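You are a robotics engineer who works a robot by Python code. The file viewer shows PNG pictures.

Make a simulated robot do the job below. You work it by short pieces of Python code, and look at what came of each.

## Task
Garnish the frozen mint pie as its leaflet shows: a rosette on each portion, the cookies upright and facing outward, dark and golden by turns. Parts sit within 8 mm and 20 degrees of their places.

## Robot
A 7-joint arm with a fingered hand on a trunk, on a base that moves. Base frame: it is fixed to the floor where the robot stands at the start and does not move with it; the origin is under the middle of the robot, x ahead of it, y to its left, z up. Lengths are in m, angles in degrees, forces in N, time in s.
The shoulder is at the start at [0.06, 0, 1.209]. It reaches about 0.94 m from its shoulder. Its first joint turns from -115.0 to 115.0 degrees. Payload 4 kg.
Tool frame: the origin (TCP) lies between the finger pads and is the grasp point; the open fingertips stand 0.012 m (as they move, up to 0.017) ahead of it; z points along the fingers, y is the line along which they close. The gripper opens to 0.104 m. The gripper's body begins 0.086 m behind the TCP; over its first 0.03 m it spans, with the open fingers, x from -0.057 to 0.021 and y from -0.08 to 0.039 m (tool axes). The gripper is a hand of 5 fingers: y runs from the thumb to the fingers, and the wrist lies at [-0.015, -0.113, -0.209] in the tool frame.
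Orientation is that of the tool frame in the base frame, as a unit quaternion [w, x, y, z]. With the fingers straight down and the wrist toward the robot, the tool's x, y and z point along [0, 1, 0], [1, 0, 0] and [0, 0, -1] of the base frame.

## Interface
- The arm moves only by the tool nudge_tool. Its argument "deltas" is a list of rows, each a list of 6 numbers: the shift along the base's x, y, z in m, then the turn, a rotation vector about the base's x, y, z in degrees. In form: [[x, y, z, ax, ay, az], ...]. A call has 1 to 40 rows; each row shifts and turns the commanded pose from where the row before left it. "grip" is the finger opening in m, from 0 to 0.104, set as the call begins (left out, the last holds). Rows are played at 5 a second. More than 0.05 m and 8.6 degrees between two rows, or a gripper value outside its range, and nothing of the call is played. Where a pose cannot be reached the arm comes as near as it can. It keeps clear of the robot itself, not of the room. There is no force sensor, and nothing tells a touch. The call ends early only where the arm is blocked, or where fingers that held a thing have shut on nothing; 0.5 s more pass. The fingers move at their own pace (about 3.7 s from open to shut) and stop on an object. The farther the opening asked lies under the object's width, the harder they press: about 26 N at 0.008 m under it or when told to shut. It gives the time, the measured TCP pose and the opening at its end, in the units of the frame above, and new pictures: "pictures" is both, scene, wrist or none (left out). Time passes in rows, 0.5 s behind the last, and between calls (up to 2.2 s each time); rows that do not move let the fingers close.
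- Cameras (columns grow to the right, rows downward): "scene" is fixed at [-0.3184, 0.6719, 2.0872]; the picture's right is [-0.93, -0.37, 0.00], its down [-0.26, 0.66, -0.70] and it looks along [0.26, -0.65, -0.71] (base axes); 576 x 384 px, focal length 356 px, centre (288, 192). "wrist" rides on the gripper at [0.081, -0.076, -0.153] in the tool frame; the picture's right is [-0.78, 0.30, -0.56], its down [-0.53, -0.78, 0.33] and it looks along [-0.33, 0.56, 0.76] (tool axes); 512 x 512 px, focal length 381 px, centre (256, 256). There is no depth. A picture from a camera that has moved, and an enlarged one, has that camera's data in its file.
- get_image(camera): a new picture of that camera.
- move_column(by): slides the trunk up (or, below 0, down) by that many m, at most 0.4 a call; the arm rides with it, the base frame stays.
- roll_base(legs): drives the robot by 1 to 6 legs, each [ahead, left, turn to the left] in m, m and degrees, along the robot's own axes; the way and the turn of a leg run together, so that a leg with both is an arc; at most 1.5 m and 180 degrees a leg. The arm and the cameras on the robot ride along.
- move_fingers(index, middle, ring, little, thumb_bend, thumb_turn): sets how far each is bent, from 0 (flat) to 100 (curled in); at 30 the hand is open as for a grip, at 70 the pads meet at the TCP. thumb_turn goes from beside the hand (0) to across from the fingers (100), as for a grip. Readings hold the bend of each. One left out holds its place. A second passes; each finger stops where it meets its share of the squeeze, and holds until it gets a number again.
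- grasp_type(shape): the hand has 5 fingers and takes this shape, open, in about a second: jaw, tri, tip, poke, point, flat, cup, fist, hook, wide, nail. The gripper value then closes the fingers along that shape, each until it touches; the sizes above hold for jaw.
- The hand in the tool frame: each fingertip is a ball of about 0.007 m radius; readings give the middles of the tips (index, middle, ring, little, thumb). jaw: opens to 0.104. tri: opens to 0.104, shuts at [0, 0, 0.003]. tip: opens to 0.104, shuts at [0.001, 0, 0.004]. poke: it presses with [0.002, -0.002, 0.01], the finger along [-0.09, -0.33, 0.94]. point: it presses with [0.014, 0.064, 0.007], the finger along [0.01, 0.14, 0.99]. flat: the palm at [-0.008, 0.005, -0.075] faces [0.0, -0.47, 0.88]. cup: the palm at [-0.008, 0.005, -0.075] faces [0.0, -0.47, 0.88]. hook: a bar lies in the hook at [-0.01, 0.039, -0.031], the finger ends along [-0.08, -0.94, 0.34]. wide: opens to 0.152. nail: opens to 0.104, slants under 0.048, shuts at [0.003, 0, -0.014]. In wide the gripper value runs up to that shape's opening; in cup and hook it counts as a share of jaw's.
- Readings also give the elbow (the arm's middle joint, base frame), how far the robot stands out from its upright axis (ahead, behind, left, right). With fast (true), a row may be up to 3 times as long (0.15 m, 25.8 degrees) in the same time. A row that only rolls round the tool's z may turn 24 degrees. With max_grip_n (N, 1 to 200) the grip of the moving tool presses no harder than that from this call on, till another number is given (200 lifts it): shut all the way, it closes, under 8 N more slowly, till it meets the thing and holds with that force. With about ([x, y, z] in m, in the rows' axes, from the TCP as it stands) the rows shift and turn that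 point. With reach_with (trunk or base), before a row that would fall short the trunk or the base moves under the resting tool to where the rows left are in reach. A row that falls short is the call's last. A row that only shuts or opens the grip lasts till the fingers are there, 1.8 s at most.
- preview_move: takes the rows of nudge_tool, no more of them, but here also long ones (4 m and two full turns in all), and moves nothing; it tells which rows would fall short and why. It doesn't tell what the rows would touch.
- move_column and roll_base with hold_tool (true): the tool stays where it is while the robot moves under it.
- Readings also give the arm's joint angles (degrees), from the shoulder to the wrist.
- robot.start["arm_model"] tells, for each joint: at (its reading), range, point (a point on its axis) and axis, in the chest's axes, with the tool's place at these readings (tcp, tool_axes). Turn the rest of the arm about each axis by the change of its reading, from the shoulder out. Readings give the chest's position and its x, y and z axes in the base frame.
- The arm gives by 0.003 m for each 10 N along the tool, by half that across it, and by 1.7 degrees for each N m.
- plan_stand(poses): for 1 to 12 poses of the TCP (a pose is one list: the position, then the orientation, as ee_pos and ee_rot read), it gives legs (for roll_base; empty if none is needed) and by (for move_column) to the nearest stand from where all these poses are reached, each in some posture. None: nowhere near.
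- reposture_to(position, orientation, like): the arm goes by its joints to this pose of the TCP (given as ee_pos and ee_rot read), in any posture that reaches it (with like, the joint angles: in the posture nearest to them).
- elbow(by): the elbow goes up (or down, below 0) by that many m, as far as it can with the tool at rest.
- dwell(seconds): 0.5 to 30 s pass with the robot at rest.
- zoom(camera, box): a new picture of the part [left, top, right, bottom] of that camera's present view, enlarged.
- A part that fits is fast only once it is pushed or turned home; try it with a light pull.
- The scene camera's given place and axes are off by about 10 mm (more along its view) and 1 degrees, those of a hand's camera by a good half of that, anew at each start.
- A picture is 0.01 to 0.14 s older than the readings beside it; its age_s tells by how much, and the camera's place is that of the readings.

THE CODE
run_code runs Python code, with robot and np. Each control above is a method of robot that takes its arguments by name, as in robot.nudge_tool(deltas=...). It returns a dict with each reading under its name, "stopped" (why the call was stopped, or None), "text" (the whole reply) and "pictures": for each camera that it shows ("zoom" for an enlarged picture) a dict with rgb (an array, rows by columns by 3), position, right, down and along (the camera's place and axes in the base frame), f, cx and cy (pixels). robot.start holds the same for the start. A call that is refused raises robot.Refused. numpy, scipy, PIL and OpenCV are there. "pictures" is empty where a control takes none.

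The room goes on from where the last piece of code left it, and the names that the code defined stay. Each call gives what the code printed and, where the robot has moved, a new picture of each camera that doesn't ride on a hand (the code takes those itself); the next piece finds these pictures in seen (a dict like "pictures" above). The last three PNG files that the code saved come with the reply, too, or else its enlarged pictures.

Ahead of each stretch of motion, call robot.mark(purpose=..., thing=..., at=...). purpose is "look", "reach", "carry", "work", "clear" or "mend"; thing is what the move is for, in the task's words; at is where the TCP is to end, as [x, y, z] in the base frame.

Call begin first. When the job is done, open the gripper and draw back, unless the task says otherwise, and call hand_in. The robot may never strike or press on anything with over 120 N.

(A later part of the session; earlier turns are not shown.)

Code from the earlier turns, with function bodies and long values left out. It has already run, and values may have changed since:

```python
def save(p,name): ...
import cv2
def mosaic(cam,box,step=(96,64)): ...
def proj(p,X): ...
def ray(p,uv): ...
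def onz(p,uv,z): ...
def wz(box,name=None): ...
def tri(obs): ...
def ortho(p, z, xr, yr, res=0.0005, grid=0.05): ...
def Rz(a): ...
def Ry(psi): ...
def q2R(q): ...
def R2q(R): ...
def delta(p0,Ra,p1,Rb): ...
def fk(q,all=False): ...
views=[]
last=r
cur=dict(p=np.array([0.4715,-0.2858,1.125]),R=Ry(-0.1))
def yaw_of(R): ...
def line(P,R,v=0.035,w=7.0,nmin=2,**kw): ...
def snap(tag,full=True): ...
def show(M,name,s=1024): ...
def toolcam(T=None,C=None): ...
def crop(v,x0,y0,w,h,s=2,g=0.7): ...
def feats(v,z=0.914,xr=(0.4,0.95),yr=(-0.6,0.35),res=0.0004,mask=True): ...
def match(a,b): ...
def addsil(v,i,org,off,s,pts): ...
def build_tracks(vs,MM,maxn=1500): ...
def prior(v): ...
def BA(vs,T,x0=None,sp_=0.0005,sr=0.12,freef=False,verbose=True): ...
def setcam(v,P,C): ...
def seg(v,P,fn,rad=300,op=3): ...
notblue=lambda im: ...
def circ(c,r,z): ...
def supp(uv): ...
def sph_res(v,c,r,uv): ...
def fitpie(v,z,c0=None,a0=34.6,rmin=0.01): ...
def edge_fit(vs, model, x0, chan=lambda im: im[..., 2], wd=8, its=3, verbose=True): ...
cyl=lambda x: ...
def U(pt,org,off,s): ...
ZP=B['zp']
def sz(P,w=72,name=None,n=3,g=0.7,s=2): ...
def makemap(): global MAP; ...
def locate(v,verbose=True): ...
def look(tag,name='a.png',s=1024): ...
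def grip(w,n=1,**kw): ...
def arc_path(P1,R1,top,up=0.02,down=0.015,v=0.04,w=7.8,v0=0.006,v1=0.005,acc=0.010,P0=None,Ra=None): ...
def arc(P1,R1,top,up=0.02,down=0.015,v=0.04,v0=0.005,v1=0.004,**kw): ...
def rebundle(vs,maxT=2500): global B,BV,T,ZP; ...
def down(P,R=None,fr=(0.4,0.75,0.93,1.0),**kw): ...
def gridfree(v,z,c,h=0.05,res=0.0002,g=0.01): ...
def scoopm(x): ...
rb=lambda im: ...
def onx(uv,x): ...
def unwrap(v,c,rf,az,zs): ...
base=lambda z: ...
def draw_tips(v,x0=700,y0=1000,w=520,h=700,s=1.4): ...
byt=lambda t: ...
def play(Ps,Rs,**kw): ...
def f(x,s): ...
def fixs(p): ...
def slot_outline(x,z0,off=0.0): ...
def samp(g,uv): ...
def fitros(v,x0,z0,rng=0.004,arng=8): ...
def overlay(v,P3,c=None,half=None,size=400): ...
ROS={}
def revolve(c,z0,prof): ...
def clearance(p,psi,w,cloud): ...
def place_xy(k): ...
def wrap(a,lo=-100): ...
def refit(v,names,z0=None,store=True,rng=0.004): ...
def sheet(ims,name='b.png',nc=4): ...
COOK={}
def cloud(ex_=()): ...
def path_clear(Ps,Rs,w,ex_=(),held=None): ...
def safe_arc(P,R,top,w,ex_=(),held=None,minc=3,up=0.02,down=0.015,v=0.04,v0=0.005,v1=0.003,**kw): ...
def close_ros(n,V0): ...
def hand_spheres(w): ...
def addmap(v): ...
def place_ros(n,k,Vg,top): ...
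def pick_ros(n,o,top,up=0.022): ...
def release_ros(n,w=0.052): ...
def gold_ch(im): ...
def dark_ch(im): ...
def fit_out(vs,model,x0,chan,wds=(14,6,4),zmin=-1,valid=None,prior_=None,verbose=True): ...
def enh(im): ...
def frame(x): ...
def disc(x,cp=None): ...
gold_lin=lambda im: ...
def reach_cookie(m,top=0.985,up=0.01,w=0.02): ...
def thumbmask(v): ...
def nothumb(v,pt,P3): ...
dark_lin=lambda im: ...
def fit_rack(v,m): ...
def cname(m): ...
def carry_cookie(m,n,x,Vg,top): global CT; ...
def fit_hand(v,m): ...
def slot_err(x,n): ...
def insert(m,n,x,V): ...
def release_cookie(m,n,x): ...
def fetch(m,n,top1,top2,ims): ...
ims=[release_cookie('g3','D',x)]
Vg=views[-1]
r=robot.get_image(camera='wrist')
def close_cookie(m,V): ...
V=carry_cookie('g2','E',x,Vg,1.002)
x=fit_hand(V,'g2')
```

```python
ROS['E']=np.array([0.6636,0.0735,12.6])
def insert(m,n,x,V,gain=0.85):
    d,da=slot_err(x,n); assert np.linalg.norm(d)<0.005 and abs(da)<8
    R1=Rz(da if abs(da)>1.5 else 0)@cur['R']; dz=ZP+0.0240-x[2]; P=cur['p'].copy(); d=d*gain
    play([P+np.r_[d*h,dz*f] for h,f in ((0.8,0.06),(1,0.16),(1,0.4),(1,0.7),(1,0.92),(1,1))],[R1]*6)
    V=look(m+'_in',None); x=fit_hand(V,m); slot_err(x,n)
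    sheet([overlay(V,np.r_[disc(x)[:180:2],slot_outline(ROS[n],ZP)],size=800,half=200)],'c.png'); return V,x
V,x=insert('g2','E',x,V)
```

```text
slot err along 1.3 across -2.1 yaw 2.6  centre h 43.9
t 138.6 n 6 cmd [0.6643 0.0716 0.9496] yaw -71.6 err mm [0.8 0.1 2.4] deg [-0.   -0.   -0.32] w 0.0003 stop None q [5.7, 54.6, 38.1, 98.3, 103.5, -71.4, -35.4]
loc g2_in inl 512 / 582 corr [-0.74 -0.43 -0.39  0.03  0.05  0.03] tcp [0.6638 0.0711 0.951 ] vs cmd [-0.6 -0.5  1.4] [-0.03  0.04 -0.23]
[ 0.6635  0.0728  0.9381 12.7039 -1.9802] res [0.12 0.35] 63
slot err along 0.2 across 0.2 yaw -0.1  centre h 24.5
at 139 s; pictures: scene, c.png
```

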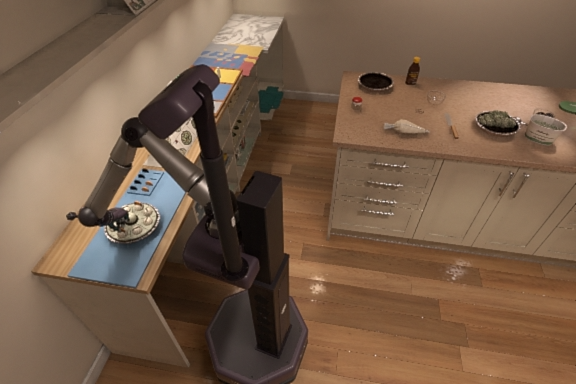

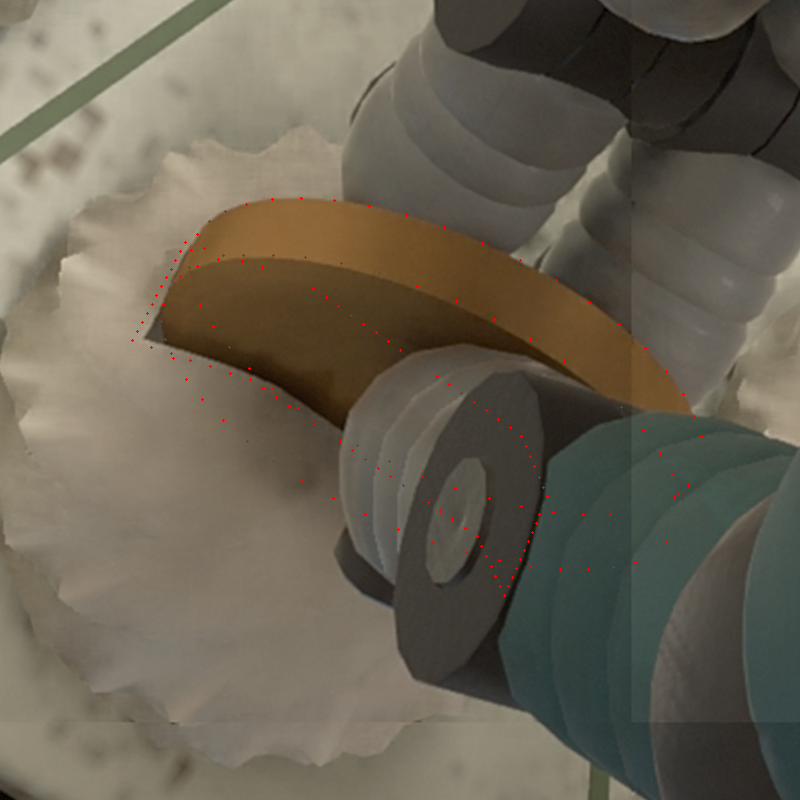

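```python
def fitros_part(v,n,xc):
    x0=ROS[n]; g=np.log(cv2.GaussianBlur(v['rgb'][...,0].astype(np.float32),(0,0),1)+5)
    mk=thumbmask(v); cv2.fillConvexPoly(mk,cv2.convexHull(proj(v,disc(xc)).astype(np.int32)),255); mk=cv2.dilate(mk,np.ones((9,9)))
    u=proj(v,slot_outline(x0,ZP)).astype(int); ok=mk[u[:,1],u[:,0]]==0
    def sc(x): return np.mean([np.tanh((samp(g,proj(v,slot_outline(x,ZP,o)[ok]))-samp(g,proj(v,slot_outline(x,ZP,-o)[ok])))/0.25).mean() for o in (0.0003,0.0006)])
    b=max((sc(x0+[a,c,0]),a,c) for a in np.arange(-0.002,0.0021,0.0002) for c in np.arange(-0.002,0.0021,0.0002)); print('slot refit',ok.sum(),np.round(b,4))
    if b[0]>0.5: ROS[n]=x0+[b[1],b[2],0]
def fetch(m,n,top1,top2,ims):
    V=reach_cookie(m,top1,0.018); Vg,x=close_cookie(m,V); ims.append(overlay(Vg,disc(x)[:180:2],size=500,half=200))
    V=carry_cookie(m,n,x,Vg,top2); x=fit_hand(V,m); fitros_part(V,n,x); slot_err(x,n)
    ims.append(overlay(V,np.r_[disc(x)[:180:2],slot_outline(ROS[n],ZP)],size=500,half=170)); sheet(ims); return V,x
BIAS=np.array([0.0003,0.0])
ims=[release_cookie('g2','E',x)]
V,x=fetch('g1','C',0.985,1.0,ims)
```

```text
t 140.1 n 1 cmd [0.6643 0.0716 0.9496] yaw -71.6 err mm [0.8 1.1 1.1] deg [-0.02  0.11 -0.19] w 0.0205 stop None q [5.6, 54.7, 38.1, 98.3, 103.4, -71.4, -35.4]
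[[0.0089, 0.0169, 0.0037], [-0.009, 0.0166, 0.0038], [0.0, -0.0184, 0.0029]]
loc g2_rel inl 476 / 549 corr [-0.81 -0.95 -0.35  0.01  0.06 -0.02] tcp [0.6638 0.0714 0.9503] vs cmd [-0.5 -0.2  0.7] [-0.05  0.06 -0.21]
[ 0.663   0.0724  0.9369 12.0785  0.4197] res [0.16 0.31] 59
clear [ 6.  6.  9. 19. 22. 19. 22. 26. 54. 58. 39. 19.  9.  6.  4.]
t 144.0 n 15 cmd [ 0.7667 -0.2346  0.9047] yaw -78.7 err mm [ 1.5 -1.6 -0.1] deg [ 0.01 -0.11 -0.05] w 0.0205 stop None q [30.8, 66.7, 28.9, 74.2, 96.9, -55.9, -63.6]
loc g1_down inl 0 / 0 corr [0. 0. 0. 0. 0. 0.] tcp [ 0.767  -0.2366  0.9038] vs cmd [ 0.3 -2.  -0.9] [-0.02 -0.13 -0.04]
[ 0.7689 -0.2345  0.891  10.9003 -0.2259] res [0.1  0.19] 70
grip pt in tool [ 0.0022 -0.0017  0.0028]
corr [ 0.0022 -0.0009 -0.0008]
t 145.6 n 5 cmd [ 0.7687 -0.2333  0.9055] yaw -78.7 err mm [1.2 0.2 0.9] deg [ 0.01 -0.11 -0.05] w 0.0029 stop None q [30.5, 66.8, 29.0, 73.9, 97.1, -56.2, -63.7]
loc g1_grip inl 0 / 0 corr [0. 0. 0. 0. 0. 0.] tcp [ 0.7695 -0.2338  0.9054] vs cmd [ 0.8 -0.5 -0.2] [ 0.02 -0.14  0.  ]
[ 0.7691 -0.2334  0.891  11.5917  1.5778] res [0.17 0.39] 56
grip pt in tool [-0.0003 -0.0008  0.0043]
clear [ 5.  8. 17. 31. 38. 48. 57. 65. 67. 48. 32. 25. 26. 35. 33. 23. 13.  9.]
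t 149.8 n 18 cmd [ 0.605  -0.0187  0.9709] yaw 12.1 err mm [-0.6  0.7  0.6] deg [-0.02  0.16 -0.03] w 0.0027 stop None q [54.2, 44.9, 49.9, 127.3, 42.4, -18.1, -80.3]
loc g1_over inl 529 / 600 corr [ 1.25 -0.58 -0.26 -0.05 -0.04  0.05] tcp [ 0.6056 -0.0186  0.9707] vs cmd [ 0.7  0.1 -0.2] [-0.02  0.03  0.  ]
[  0.6045  -0.0193   0.9564 101.6802  -0.647 ] res [0.2  0.46] 81
slot refit 36 [ 0.9167  0.0002 -0.0002]
slot err along 0.1 across 0.6 yaw 0.7  centre h 42.8
at 150 s; pictures: scene, a.png, b.png
```

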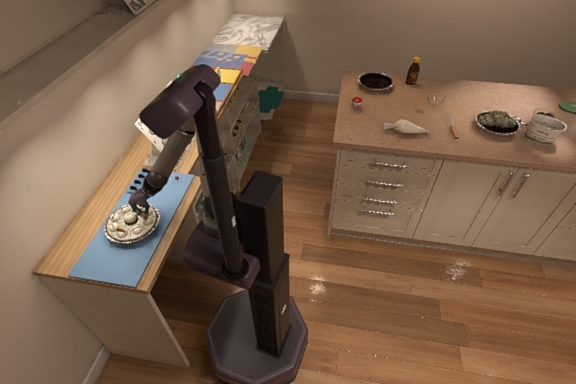

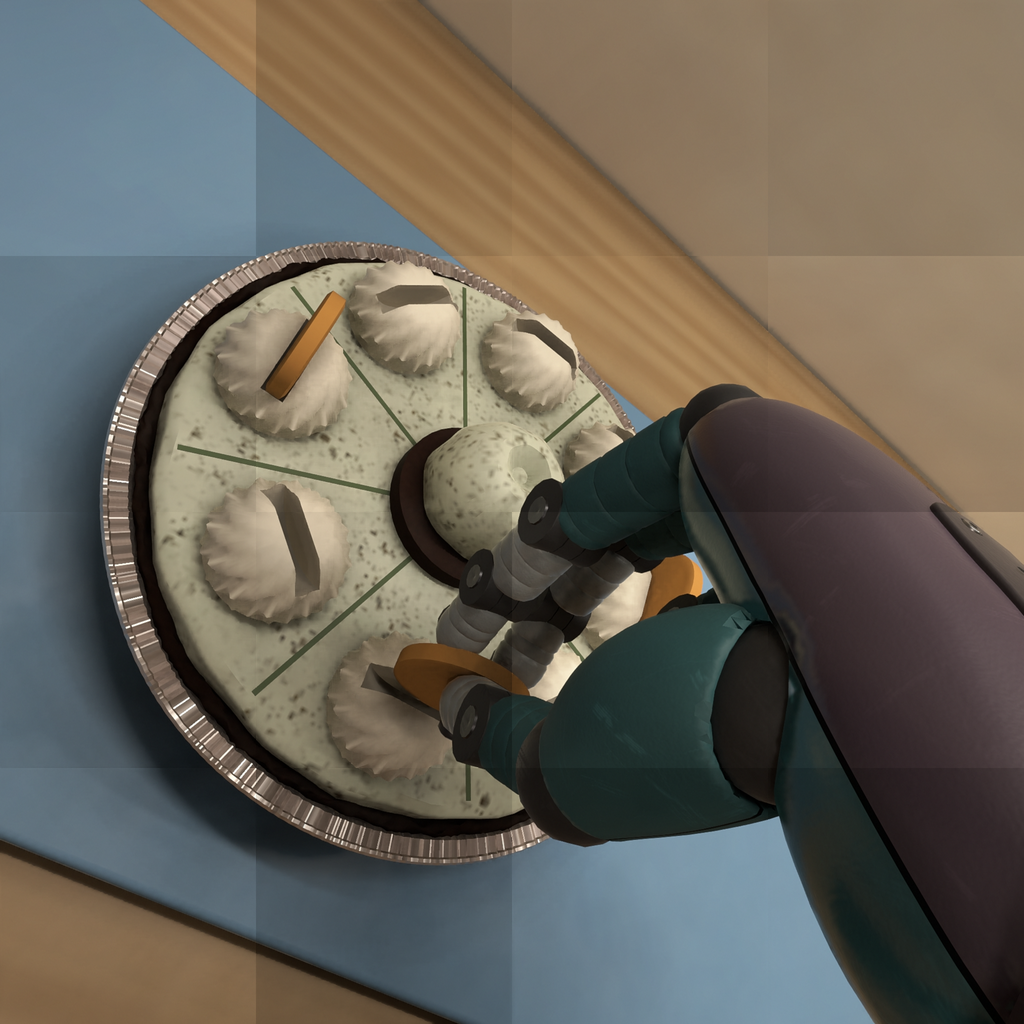

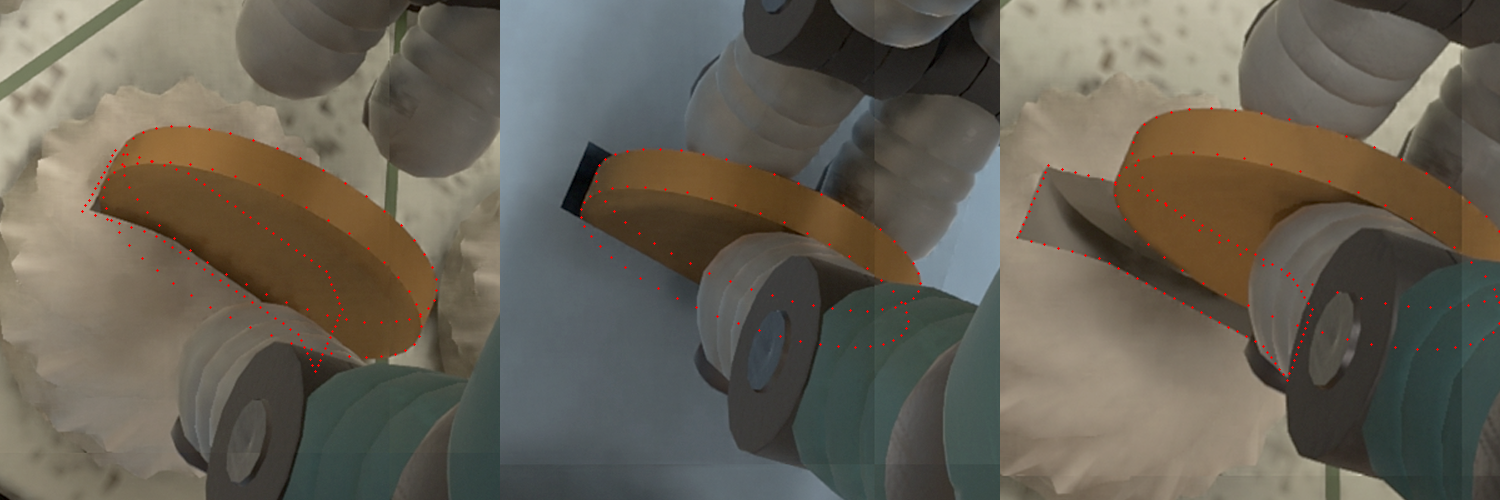

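```python
def seated(x,n):
    d,da=slot_err(x,n); assert x[2]-ZP<0.0258 and np.linalg.norm(d)<0.0025 and abs(x[4])<0.006
refit(V,'F',ZP)
V,x=insert('g1','C',x,V); seated(x,'C')
ims=[release_cookie('g1','C',x)]
V,x=fetch('g0','A',0.987,0.988,ims)
```

```text
F [ 0.6171  0.037  57.5127] 0.84 d [ 0.   0.3 -0.2]
slot err along 0.1 across 0.6 yaw 0.7  centre h 42.8
t 151.3 n 6 cmd [ 0.6055 -0.0187  0.9521] yaw 12.1 err mm [1.4 0.3 0.5] deg [-0.09  0.07 -0.03] w 0.0027 stop None q [54.5, 49.9, 50.2, 126.6, 40.0, -21.4, -81.2]
loc g1_in inl 500 / 561 corr [ 1.27  0.34  0.42  0.02 -0.04  0.03] tcp [ 0.6074 -0.0186  0.9525] vs cmd [1.9 0.2 0.4] [-0.02  0.02  0.01]
[  0.6063  -0.0192   0.9382 101.9301  -0.5916] res [0.22 0.45] 67
slot err along -0.1 across -1.1 yaw 0.5  centre h 24.7
slot err along -0.1 across -1.1 yaw 0.5  centre h 24.7
t 152.7 n 1 cmd [ 0.6055 -0.0187  0.9521] yaw 12.1 err mm [1.3 0.4 0.4] deg [-0.02  0.16 -0.03] w 0.0222 stop None q [54.5, 49.9, 50.2, 126.6, 40.0, -21.4, -81.2]
[[0.0083, 0.0166, 0.0037], [-0.0079, 0.0166, 0.0046], [-0.0001, -0.0182, 0.0034]]
loc g1_rel inl 473 / 555 corr [ 1.33  0.37  0.43 -0.01 -0.08  0.04] tcp [ 0.6073 -0.0184  0.9524] vs cmd [1.8 0.3 0.3] [-0.    0.04  0.02]
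[  0.6066  -0.0193   0.9369 101.8687   0.234 ] res [0.15 0.28] 62
clear [ 7.  9. 14. 22. 26. 21. 23. 30. 33. 43. 56. 56. 39. 19.  9.  7.  8.]
t 156.9 n 17 cmd [ 0.7585 -0.1934  0.9047] yaw -78.7 err mm [ 0.5 -0.5  0.5] deg [0.1  0.13 0.29] w 0.0222 stop None q [29.3, 65.8, 32.1, 78.5, 94.9, -59.4, -58.6]
loc g0_down inl 0 / 0 corr [0. 0. 0. 0. 0. 0.] tcp [ 0.7583 -0.1943  0.905 ] vs cmd [-0.2 -0.9  0.3] [0.15 0.09 0.3 ]
[ 0.76   -0.1947  0.891  10.8352 -0.1618] res [0.1  0.27] 72
grip pt in tool [0.0016 0.0008 0.004 ]
corr [0.0016 0.0016 0.0004]
t 158.4 n 5 cmd [ 0.7604 -0.1947  0.9043] yaw -78.7 err mm [0.  0.5 1.9] deg [0.1  0.13 0.29] w 0.003 stop None q [29.3, 66.1, 32.1, 77.9, 95.0, -59.5, -59.1]
loc g0_grip inl 0 / 0 corr [0. 0. 0. 0. 0. 0.] tcp [ 0.7607 -0.1943  0.905 ] vs cmd [0.3 0.4 0.7] [0.14 0.14 0.29]
[ 0.7595 -0.1927  0.891   8.5015  2.8138] res [0.19 0.4 ] 54
grip pt in tool [-0.0008 -0.0023  0.004 ]
clear [ 4.  7. 16. 32. 46. 60. 63. 54. 49. 43. 32. 25. 24. 24. 19. 13.  8.]
t 162.5 n 17 cmd [0.7513 0.0154 0.9706] yaw 14.0 err mm [ 1.5  1.7 -0.8] deg [0.39 0.13 0.19] w 0.0011 stop None q [37.1, 55.5, 46.4, 99.1, 88.8, -17.8, -126.2]
loc g0_over inl 315 / 407 corr [ 0.31 -0.42  0.47  0.   -0.02  0.08] tcp [0.7526 0.0161 0.97  ] vs cmd [ 1.3  0.7 -0.6] [0.34 0.12 0.18]
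[ 0.7502  0.0148  0.956  99.8803  0.4936] res [0.19 0.37] 82
slot refit 38 [0.9381 0.0002 0.0002]
slot err along 0.3 across -0.1 yaw 1.1  centre h 42.4
at 162 s; pictures: scene, c.png, a.png, b.png
```

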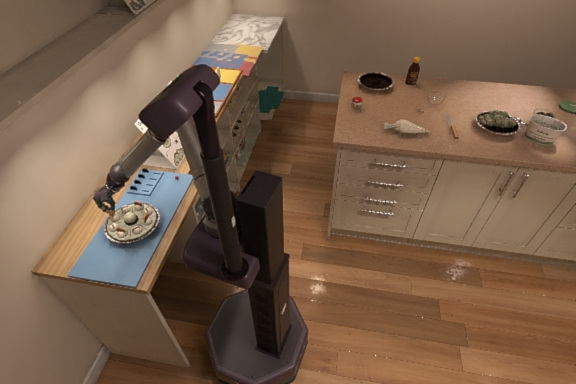

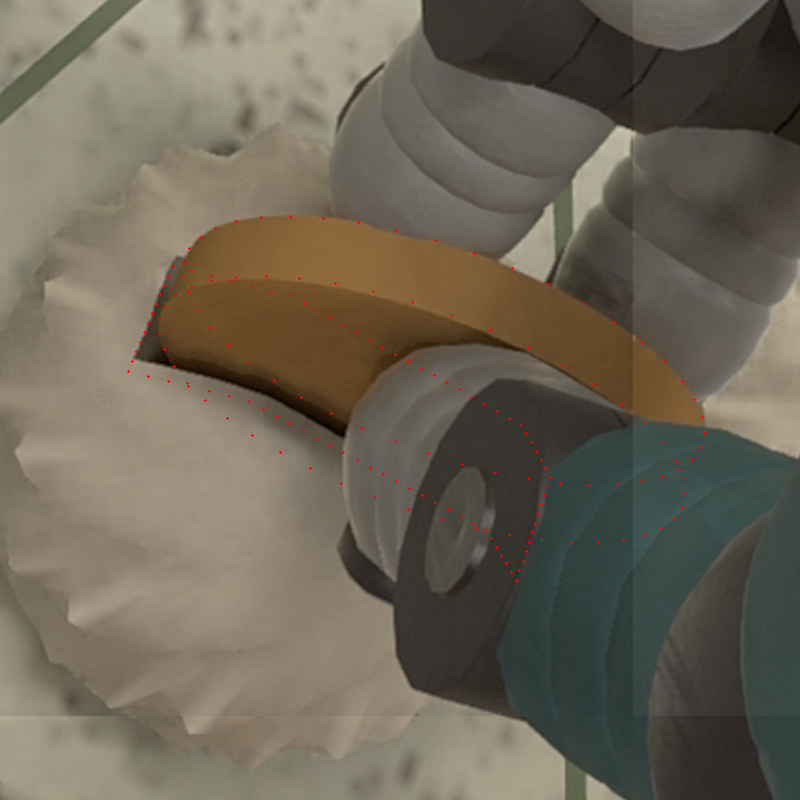

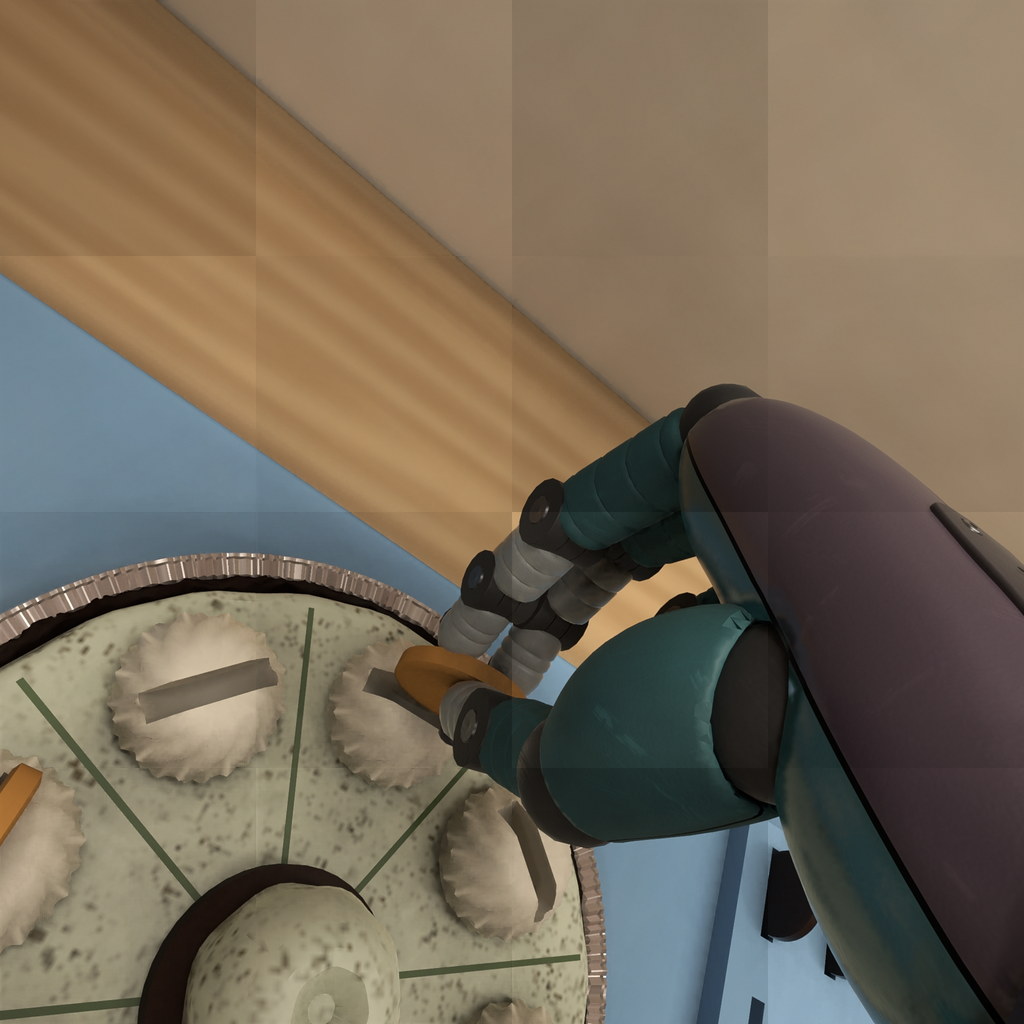

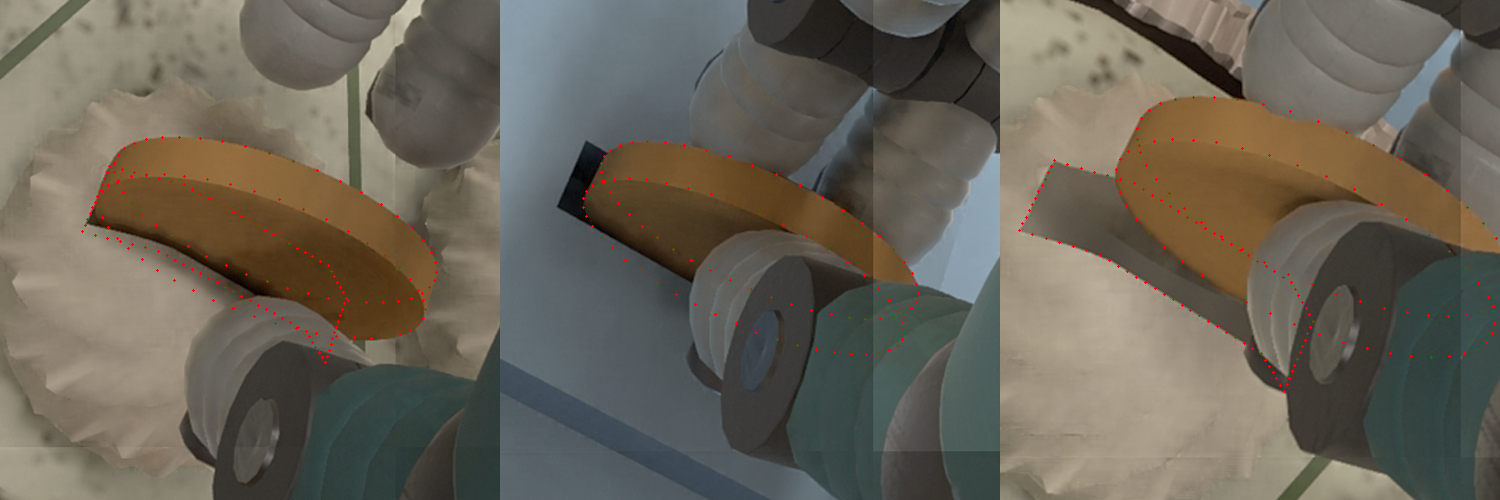

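```python
refit(V,'GH',ZP)
V,x=insert('g0','A',x,V); seated(x,'A')
def reach_cookie(m,top=0.985,up=0.01,w=0.02):
    P=np.r_[COOK[m][0][:2]-[0.0002,-0.0005],0.9041]
    robot.mark(purpose='reach',thing=cname(m),at=P.tolist())
    safe_arc(P,Ry(-78.0),top,0.02,(),None,minc=2,up=up,down=0.024,v0=0.007,v1=0.003)
    return look(m+'_down')
def close_cookie(m,V):
    x,e=fit_rack(V,m); e=e-[0,-0.0005,0.003]; assert np.linalg.norm(e)<0.005
    if abs(e[0])>0.0017 or abs(e[1])>0.0013 or abs(e[2])>0.0012:
        print('corr',e); play([cur['p']+0.75*V['tR']@e]*5,[cur['R']]*5,grip=0.0)
        if last['width']>0.0045: grip(0.0)
    else: grip(0.0)
    Vg=look(m+'_grip',None); x,e=fit_rack(Vg,m); sheet([overlay(Vg,disc(x)[:180:2],size=700,half=200)]); assert last['width']<0.005 and np.linalg.norm(e-[0,-0.001,0.003])<0.003 and abs(x[3]-0.011)<0.005
    return Vg,x
ims=[release_cookie('g0','A',x)]
V,x=fetch('d3','H',0.985,0.995,ims)
```

```text
G [  0.7178   0.0602 -32.6749] 0.84 d [-0.   0.4 -0.2]
H [ 0.7389 -0.0403 58.3353] 0.72 d [-0.2  0.2 -0.7]
slot err along 0.3 across -0.1 yaw 1.1  centre h 42.4
t 164.0 n 6 cmd [0.7512 0.0151 0.9521] yaw 14.0 err mm [1.8 0.4 1.6] deg [0.21 0.27 0.1 ] w 0.0012 stop None q [36.5, 57.7, 45.4, 98.8, 82.6, -17.4, -121.1]
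loc g0_in inl 273 / 347 corr [ 0.5   0.16  0.04  0.01 -0.07  0.04] tcp [0.7526 0.0154 0.9531] vs cmd [1.4 0.2 1. ] [0.25 0.16 0.14]
[ 0.75    0.0139  0.9391 99.1873 -1.8292] res [0.18 0.47] 63
slot err along -0.5 across 0.7 yaw 1.7  centre h 25.5
slot err along -0.5 across 0.7 yaw 1.7  centre h 25.5
t 165.5 n 1 cmd [0.7512 0.0151 0.9521] yaw 14.0 err mm [1.7 0.4 1.5] deg [0.46 0.22 0.03] w 0.0204 stop None q [36.5, 57.7, 45.4, 98.8, 82.5, -17.4, -121.1]
[[0.009, 0.0165, 0.0041], [-0.0081, 0.0169, 0.0037], [0.0, -0.0187, 0.0031]]
loc g0_rel inl 270 / 356 corr [ 0.52 -0.1  -0.07 -0.   -0.04  0.05] tcp [0.7526 0.0153 0.9529] vs cmd [1.4 0.1 0.8] [0.37 0.16 0.11]
[  0.7512   0.0137   0.9369 100.4244   0.3847] res [0.18 0.4 ] 59
clear [ 7.  8. 15. 27. 40. 47. 62. 67. 64. 64. 64. 64. 57. 38. 18.  9.  6.  3.]
t 169.5 n 18 cmd [ 0.843  -0.3051  0.9041] yaw -78.0 err mm [1.3 0.5 0.6] deg [-0.    0.   -0.18] w 0.0204 stop None q [29.1, 79.1, 30.3, 44.4, 103.6, -58.1, -85.7]
loc d3_down inl 0 / 0 corr [0. 0. 0. 0. 0. 0.] tcp [ 0.8431 -0.3049  0.9047] vs cmd [0.1 0.1 0.6] [-0.06 -0.03 -0.14]
[ 0.844  -0.3048  0.891  11.0357 -0.4101] res [0.13 0.47] 70
grip pt in tool [0.0009 0.0002 0.0037]
t 171.4 n 1 cmd [ 0.843  -0.3051  0.9041] yaw -78.0 err mm [ 0.5 -0.   1.6] deg [-0.11 -0.01 -0.18] w 0.0013 stop None q [29.0, 79.2, 30.3, 44.2, 103.6, -58.2, -85.7]
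[[0.0104, 0.0056, 0.0061], [-0.0073, 0.006, 0.0024], [0.0003, -0.0107, 0.0028]]
loc d3_grip inl 0 / 0 corr [0. 0. 0. 0. 0. 0.] tcp [ 0.8438 -0.3051  0.9051] vs cmd [ 0.8 -0.1  1. ] [-0.1  -0.02 -0.1 ]
[ 0.8445 -0.3048  0.891  15.263   6.9844] res [0.17 0.34] 55
grip pt in tool [ 0.0006 -0.0014  0.0041]
clear [ 9. 14. 20. 30. 37. 44. 54. 56. 57. 67. 52. 31. 21. 13.  8.]
t 174.9 n 15 cmd [ 0.7383 -0.041   0.9706] yaw -35.0 err mm [0.4 0.6 0.9] deg [ 0.05  0.15 -0.1 ] w 0.0011 stop None q [26.1, 49.8, 36.5, 101.3, 82.8, -42.1, -70.1]
loc d3_over inl 193 / 255 corr [ 0.35 -1.05 -0.    0.   -0.    0.05] tcp [ 0.738  -0.0414  0.9708] vs cmd [-0.3 -0.3  0.1] [ 0.13  0.07 -0.06]
[ 0.7368 -0.0401  0.9567 58.1493 -0.0327] res [0.34 0.55] 80
slot refit 38 [0.9406 0.     0.    ]
slot err along 0.9 across -1.9 yaw 0.2  centre h 43.1
at 175 s; pictures: scene, c.png, a.png, b.png
```

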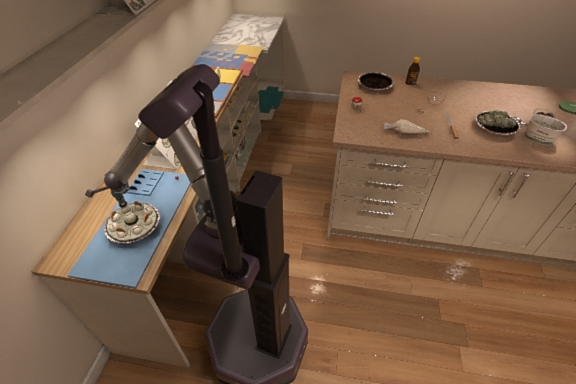

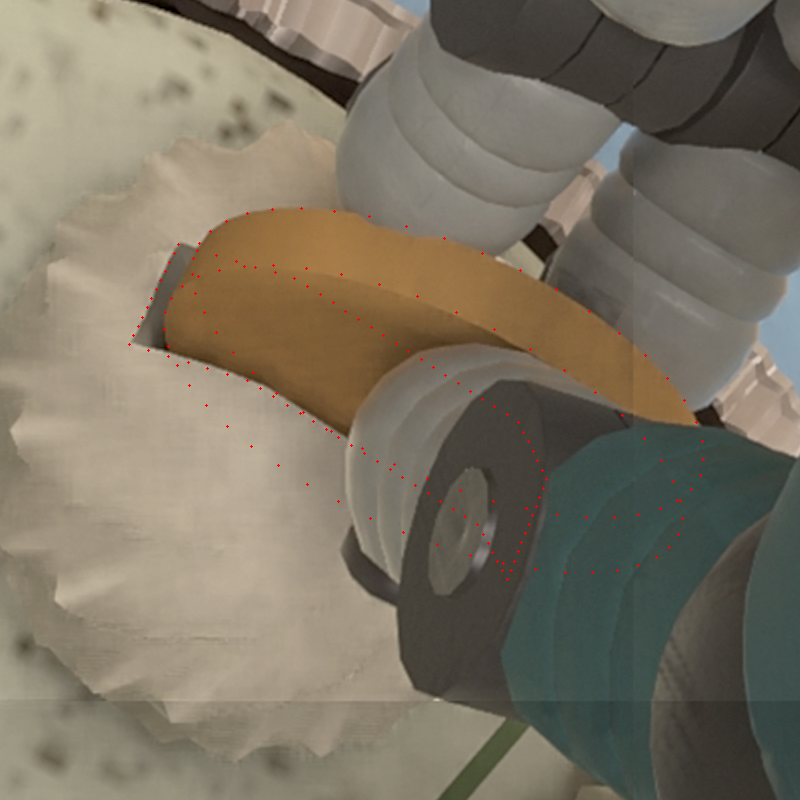

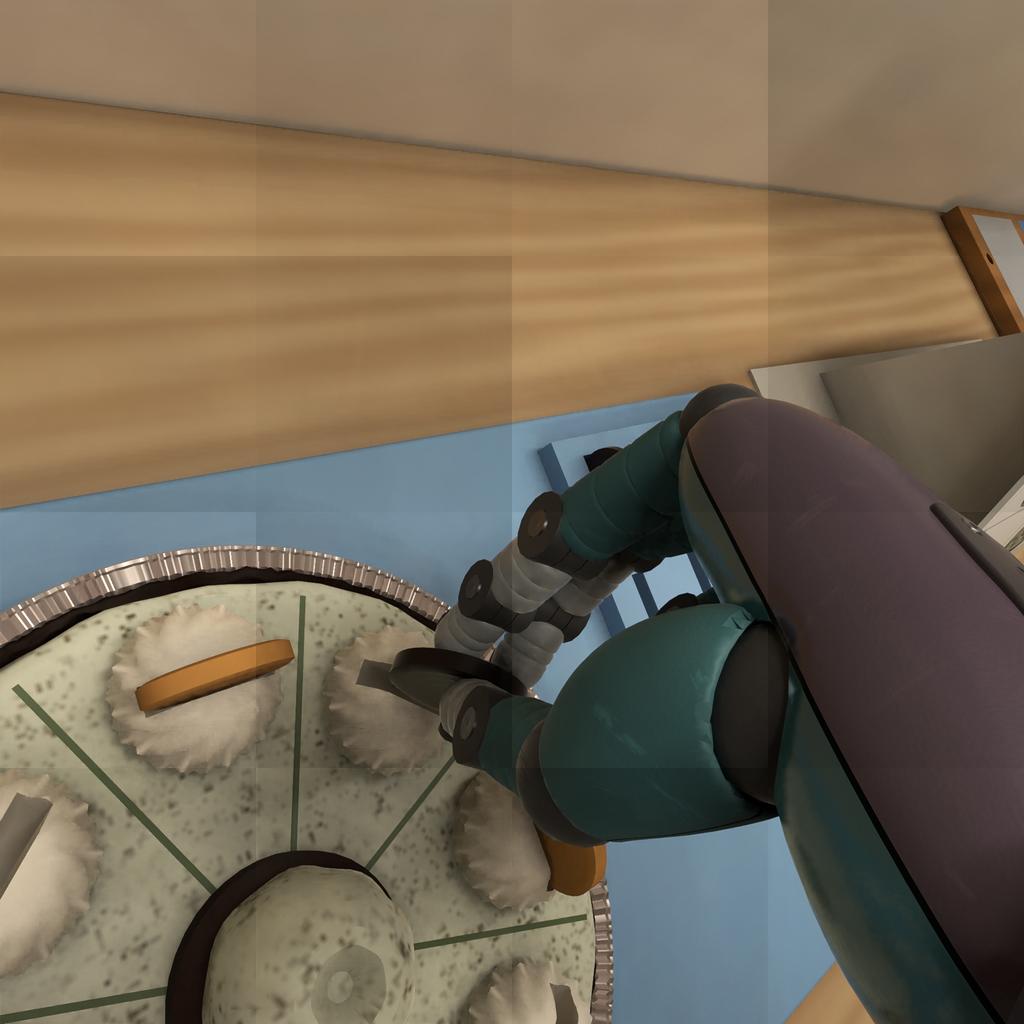

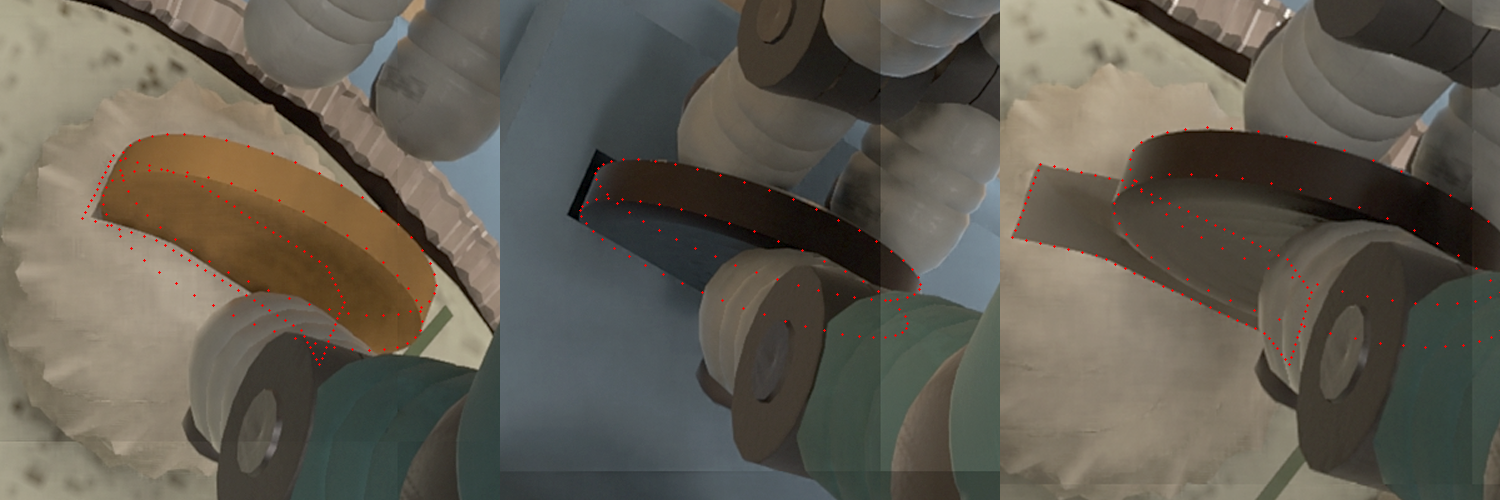

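```python
V,x=insert('d3','H',x,V); seated(x,'H')
ims=[release_cookie('d3','H',x)]
V,x=fetch('d2','F',0.985,1.002,ims)
```

```text
slot err along 0.9 across -1.9 yaw 0.2  centre h 43.1
t 176.6 n 6 cmd [ 0.7401 -0.0412  0.9515] yaw -35.0 err mm [1.  0.5 0.8] deg [ 0.15  0.21 -0.1 ] w 0.0011 stop None q [25.1, 52.3, 35.1, 100.5, 79.9, -41.9, -67.4]
loc d3_in inl 176 / 247 corr [-0.48 -0.26 -0.05  0.03 -0.02  0.1 ] tcp [ 0.74   -0.0413  0.9517] vs cmd [-0.1 -0.1  0.2] [ 0.16  0.1  -0.05]
[ 0.7397 -0.0401  0.9376 52.4695 -1.1428] res [0.96 1.18] 83
slot err along -0.6 across 0.4 yaw 5.9  centre h 24.1
slot err along -0.6 across 0.4 yaw 5.9  centre h 24.1
t 178.1 n 1 cmd [ 0.7401 -0.0412  0.9515] yaw -35.0 err mm [1.  0.5 0.7] deg [ 0.15  0.21 -0.1 ] w 0.0183 stop None q [25.1, 52.3, 35.1, 100.5, 79.9, -41.9, -67.4]
[[0.0088, 0.0167, 0.0047], [-0.0079, 0.0169, 0.0036], [0.0002, -0.0172, 0.0034]]
loc d3_rel inl 149 / 237 corr [-0.48 -0.19 -0.06  0.03 -0.01  0.09] tcp [ 0.74   -0.0412  0.9515] vs cmd [-0.1  0.   0. ] [ 0.17  0.1  -0.06]
[ 0.7389 -0.0403  0.9369 58.78    0.0492] res [0.22 0.47] 63
clear [ 6.  6. 11. 19. 44. 65. 64. 58. 38. 18.  9.  6.  3.]
t 181.2 n 13 cmd [ 0.8348 -0.2639  0.9041] yaw -78.0 err mm [0.5 1.1 0.5] deg [ 0.02 -0.23 -0.18] w 0.0183 stop None q [27.1, 75.8, 29.4, 52.2, 102.5, -58.4, -78.3]
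loc d2_down inl 0 / 0 corr [0. 0. 0. 0. 0. 0.] tcp [ 0.8349 -0.2627  0.904 ] vs cmd [ 0.1  1.1 -0.1] [-0.06 -0.2  -0.15]
[ 0.835  -0.2638  0.891  10.8891 -0.2365] res [0.16 0.31] 71
grip pt in tool [-0.0001  0.001   0.003 ]
corr [-0.0001  0.0015 -0.    ]
t 182.8 n 5 cmd [ 0.8349 -0.265   0.9041] yaw -78.0 err mm [1.3 0.2 0.8] deg [-0.09 -0.24 -0.18] w 0.0002 stop None q [27.2, 75.9, 29.4, 51.9, 102.5, -58.4, -78.5]
loc d2_grip inl 0 / 0 corr [0. 0. 0. 0. 0. 0.] tcp [ 0.8357 -0.2649  0.9052] vs cmd [0.8 0.2 1.1] [-0.08 -0.27 -0.17]
[ 0.8342 -0.2651  0.891  15.0171  3.6707] res [0.24 0.43] 54
grip pt in tool [-0.0016 -0.0007  0.0042]
clear [10. 15. 22. 33. 41. 52. 64. 69. 65. 33. 15. 18. 23. 26. 24. 13.  8.]
t 186.9 n 17 cmd [0.6177 0.0382 0.9708] yaw -35.7 err mm [-1.4  1.6  0.8] deg [-0.05  0.1  -0.07] w 0.0003 stop None q [18.0, 41.0, 39.5, 122.7, 79.1, -49.8, -46.1]
loc d2_over inl 458 / 534 corr [-0.21 -0.91  0.39 -0.04 -0.02  0.04] tcp [0.6156 0.0392 0.9725] vs cmd [-2.1  0.9  1.7] [-0.07 -0.01 -0.03]
[ 0.6134  0.0384  0.9584 58.5271 -1.7929] res [0.29 0.74] 76
slot refit 27 [ 0.9048 -0.0002 -0.0002]
slot err along 0.5 across -4.2 yaw -1.0  centre h 44.8
at 187 s; pictures: scene, c.png, a.png, b.png
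```

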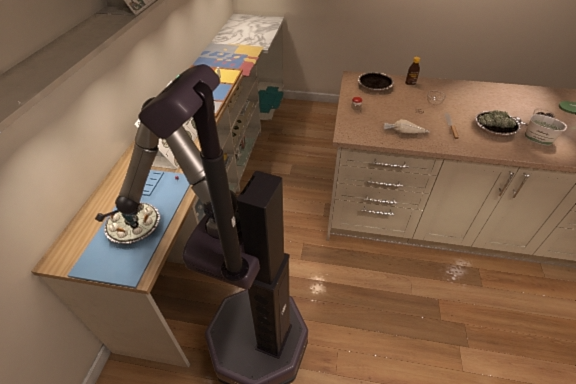

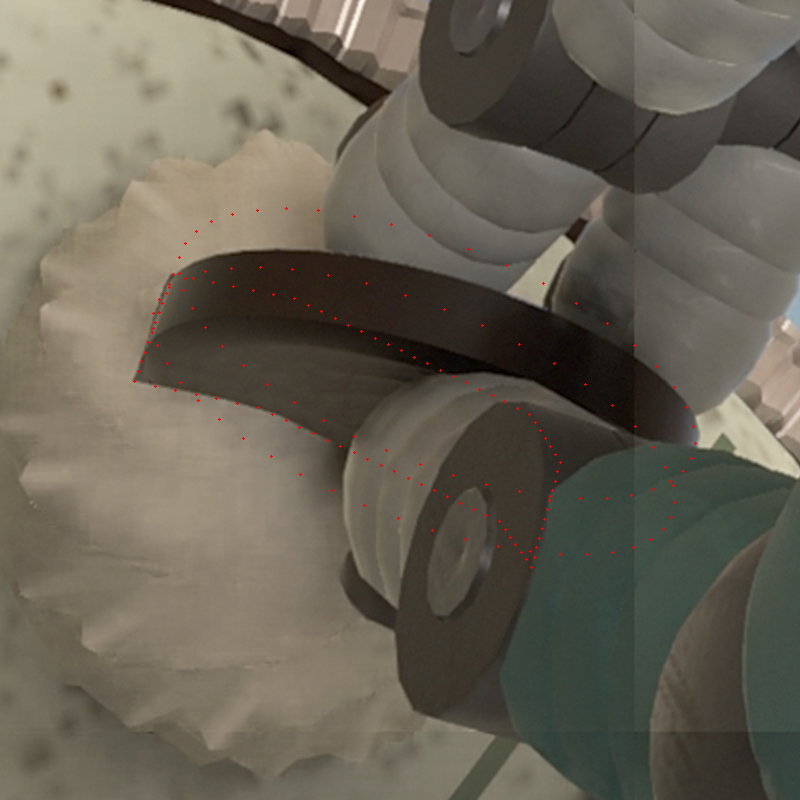

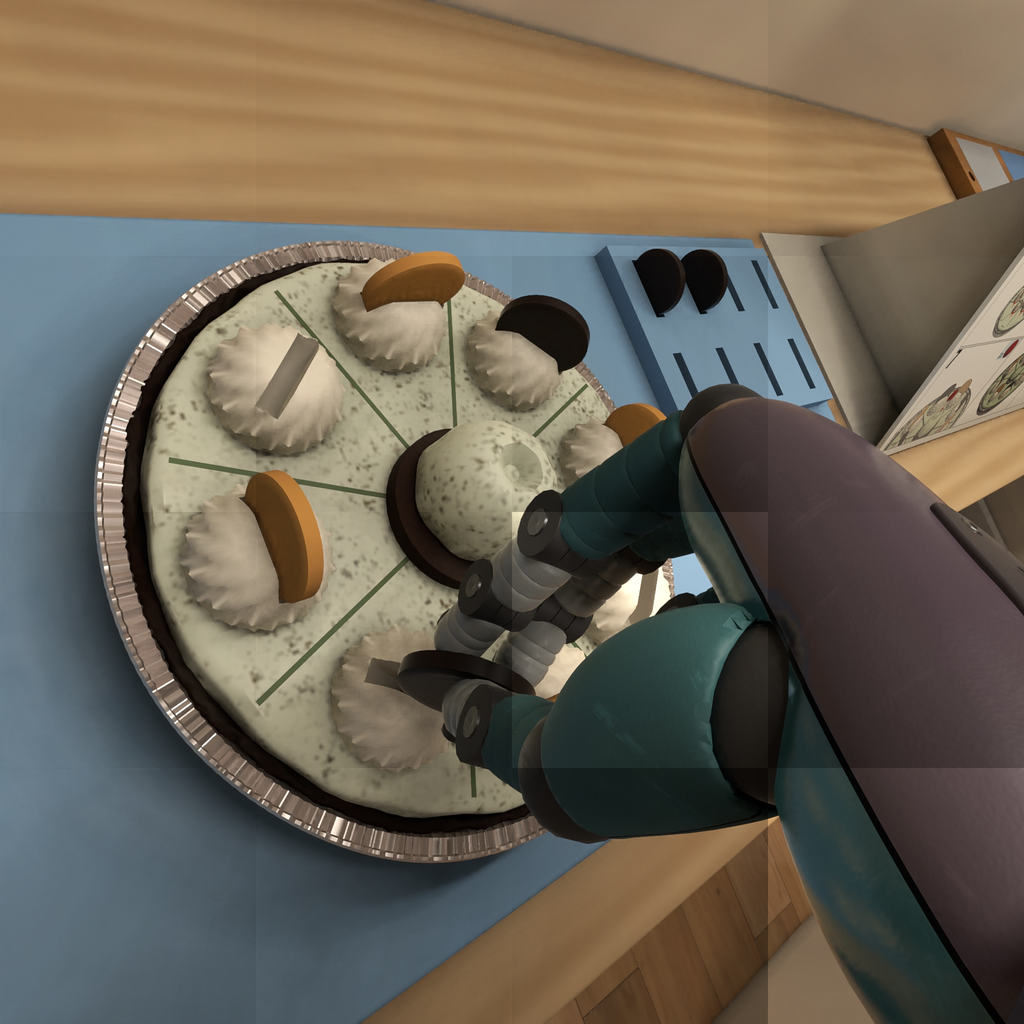

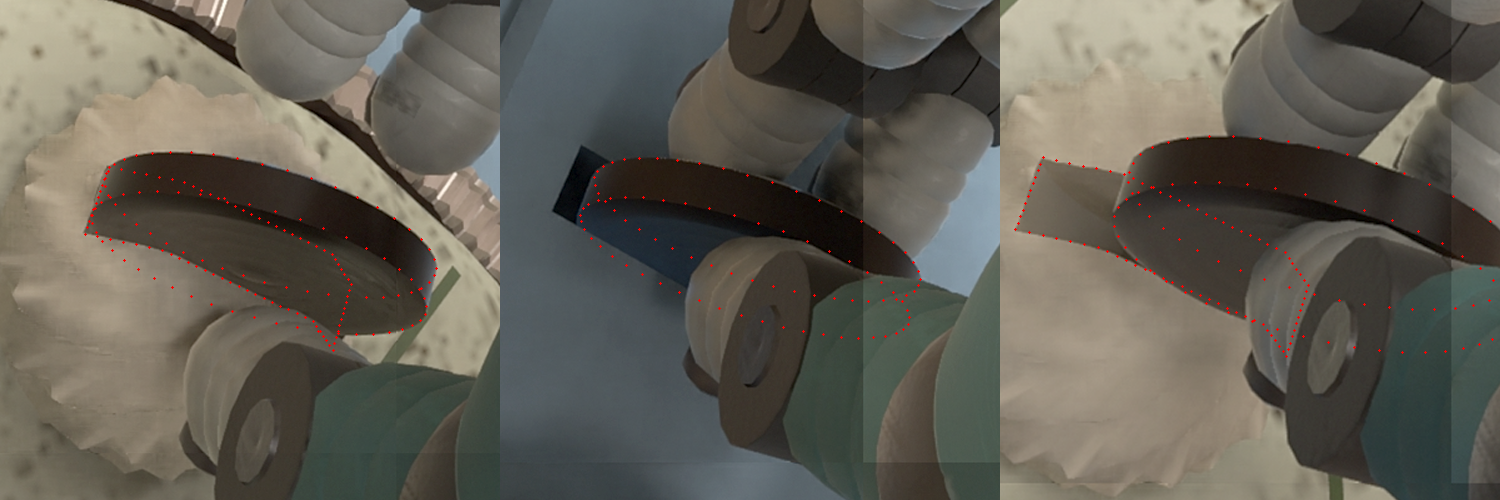

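```python
def fit_hand(v,m,prev=None,zmin=-1):
    if prev is None: x0=np.r_[v['tp']+v['tR']@CT,(yaw_of(v['tR'])+90)/1e3,0]; starts=[x0+np.r_[v['tR']@[0,b,0],a,0] for a in(-0.003,0,0.003) for b in (0,-0.001)]
    else:
        vp,xp=prev; x0=np.r_[v['tp']+v['tR']@vp['tR'].T@(xp[:3]-vp['tp']),xp[3]+(yaw_of(v['tR'])-yaw_of(vp['tR']))/1e3,xp[4]]; starts=[x0]
    def pri(x):
        e=v['tR'].T@(x[:3]-x0[:3]); return [e[2]/0.0002,e[0]/0.001,(x[3]-x0[3])/0.003,(x[4]-x0[4])/0.004]
    xs=np.array([fit_out([v],disc,s,gold_lin if m[0]=='g' else dark_lin,wds=(12,6,4),valid=nothumb,prior_=pri,zmin=zmin,verbose=False) for s in starts])
    return fit_out([v],disc,np.median(xs,0),gold_lin if m[0]=='g' else dark_lin,wds=(6,4),valid=nothumb,prior_=pri,zmin=zmin)
def insert(m,n,x,V,gain=0.85):
    d,da=slot_err(x,n); assert np.linalg.norm(d)<0.006 and abs(da)<8
    if np.linalg.norm(d)>0.003:
        P=cur['p'].copy(); dz=min(0,ZP+0.041-x[2]); R1=Rz(da if abs(da)>1.5 else 0)@cur['R']
        play([P+np.r_[d*0.65,dz*0.5],P+np.r_[d*0.95,dz]],[R1]*2)
        V2=look(m+'_over2',None); x=fit_hand(V2,m,(V,x)); V=V2; d,da=slot_err(x,n); assert np.linalg.norm(d)<0.003
    R1=Rz(da if abs(da)>1.5 else 0)@cur['R']; dz=ZP+0.0240-x[2]; P=cur['p'].copy(); d=d*gain
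    play([P+np.r_[d*h,dz*f] for h,f in ((0.8,0.06),(1,0.16),(1,0.4),(1,0.7),(1,0.92),(1,1))],[R1]*6)
    V2=look(m+'_in',None); x=fit_hand(V2,m,(V,x),ZP+0.022)
    sheet([overlay(V2,np.r_[disc(x)[:180:2],slot_outline(ROS[n],ZP)],size=800,half=200)],'c.png'); return V2,x
V,x=insert('d2','F',x,V); seated(x,'F')
for n,m in (('B','d1'),('G','d0')):
    for psi in (-122,-135,58):
        P1=np.r_[COOK[m][0][:2],0.904]; rows=[]; p,R=cur['p'],cur['R']
        for P,Q in ((cur['p']+[0,0,0.03],cur['R']),(P1+[0,0,0.08],Ry(-78)),(P1,Ry(-78)),(P1+[0,0,0.09],Ry(-78)),(np.r_[ROS[n][:2],1.0],Ry(psi)),(np.r_[ROS[n][:2],0.95],Ry(psi))):
            rows.append(delta(p,R,P,Q)); p,R=P,Q
        print(n,psi,robot.preview_move(deltas=rows)['text'][:160].split('\n')[0])
```

```text
slot err along 0.5 across -4.2 yaw -1.0  centre h 44.8
t 188.1 n 2 cmd [0.6213 0.0365 0.967 ] yaw -35.7 err mm [-1.1  0.7  2.6] deg [-0.05  0.1  -0.17] w 0.0003 stop None q [18.9, 42.2, 40.0, 121.9, 78.3, -50.3, -46.6]
loc d2_over2 inl 442 / 510 corr [ 0.35 -0.03 -0.45  0.04 -0.02  0.08] tcp [0.6207 0.0367 0.9682] vs cmd [-0.6  0.2  1.2] [-0.06  0.02 -0.08]
[ 0.6187  0.036   0.9542 58.9003 -1.4135] res [0.29 0.59] 72
slot err along -0.3 across 1.6 yaw -1.4  centre h 40.6
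t 190.3 n 6 cmd [0.62   0.037  0.9504] yaw -35.7 err mm [-0.6  1.1  1.9] deg [-0.05  0.1  -0.17] w 0.0003 stop None q [17.7, 45.1, 38.5, 121.7, 74.8, -51.0, -43.3]
loc d2_in inl 436 / 512 corr [ 0.07 -0.4  -0.83 -0.   -0.01  0.09] tcp [0.6193 0.0371 0.9508] vs cmd [-0.7  0.   0.4] [-0.05  0.01 -0.07]
[ 0.6174  0.0363  0.9368 59.9759  0.579 ] res [0.18 0.36] 52
slot err along 0.1 across 0.8 yaw -2.5  centre h 23.2
B -122 every row is in reach
B -135 every row is in reach
B 58 every row is in reach
G -122 every row is in reach
G -135 every row is in reach
G 58 every row is in reach
at 190 s; pictures: scene, c.png
```

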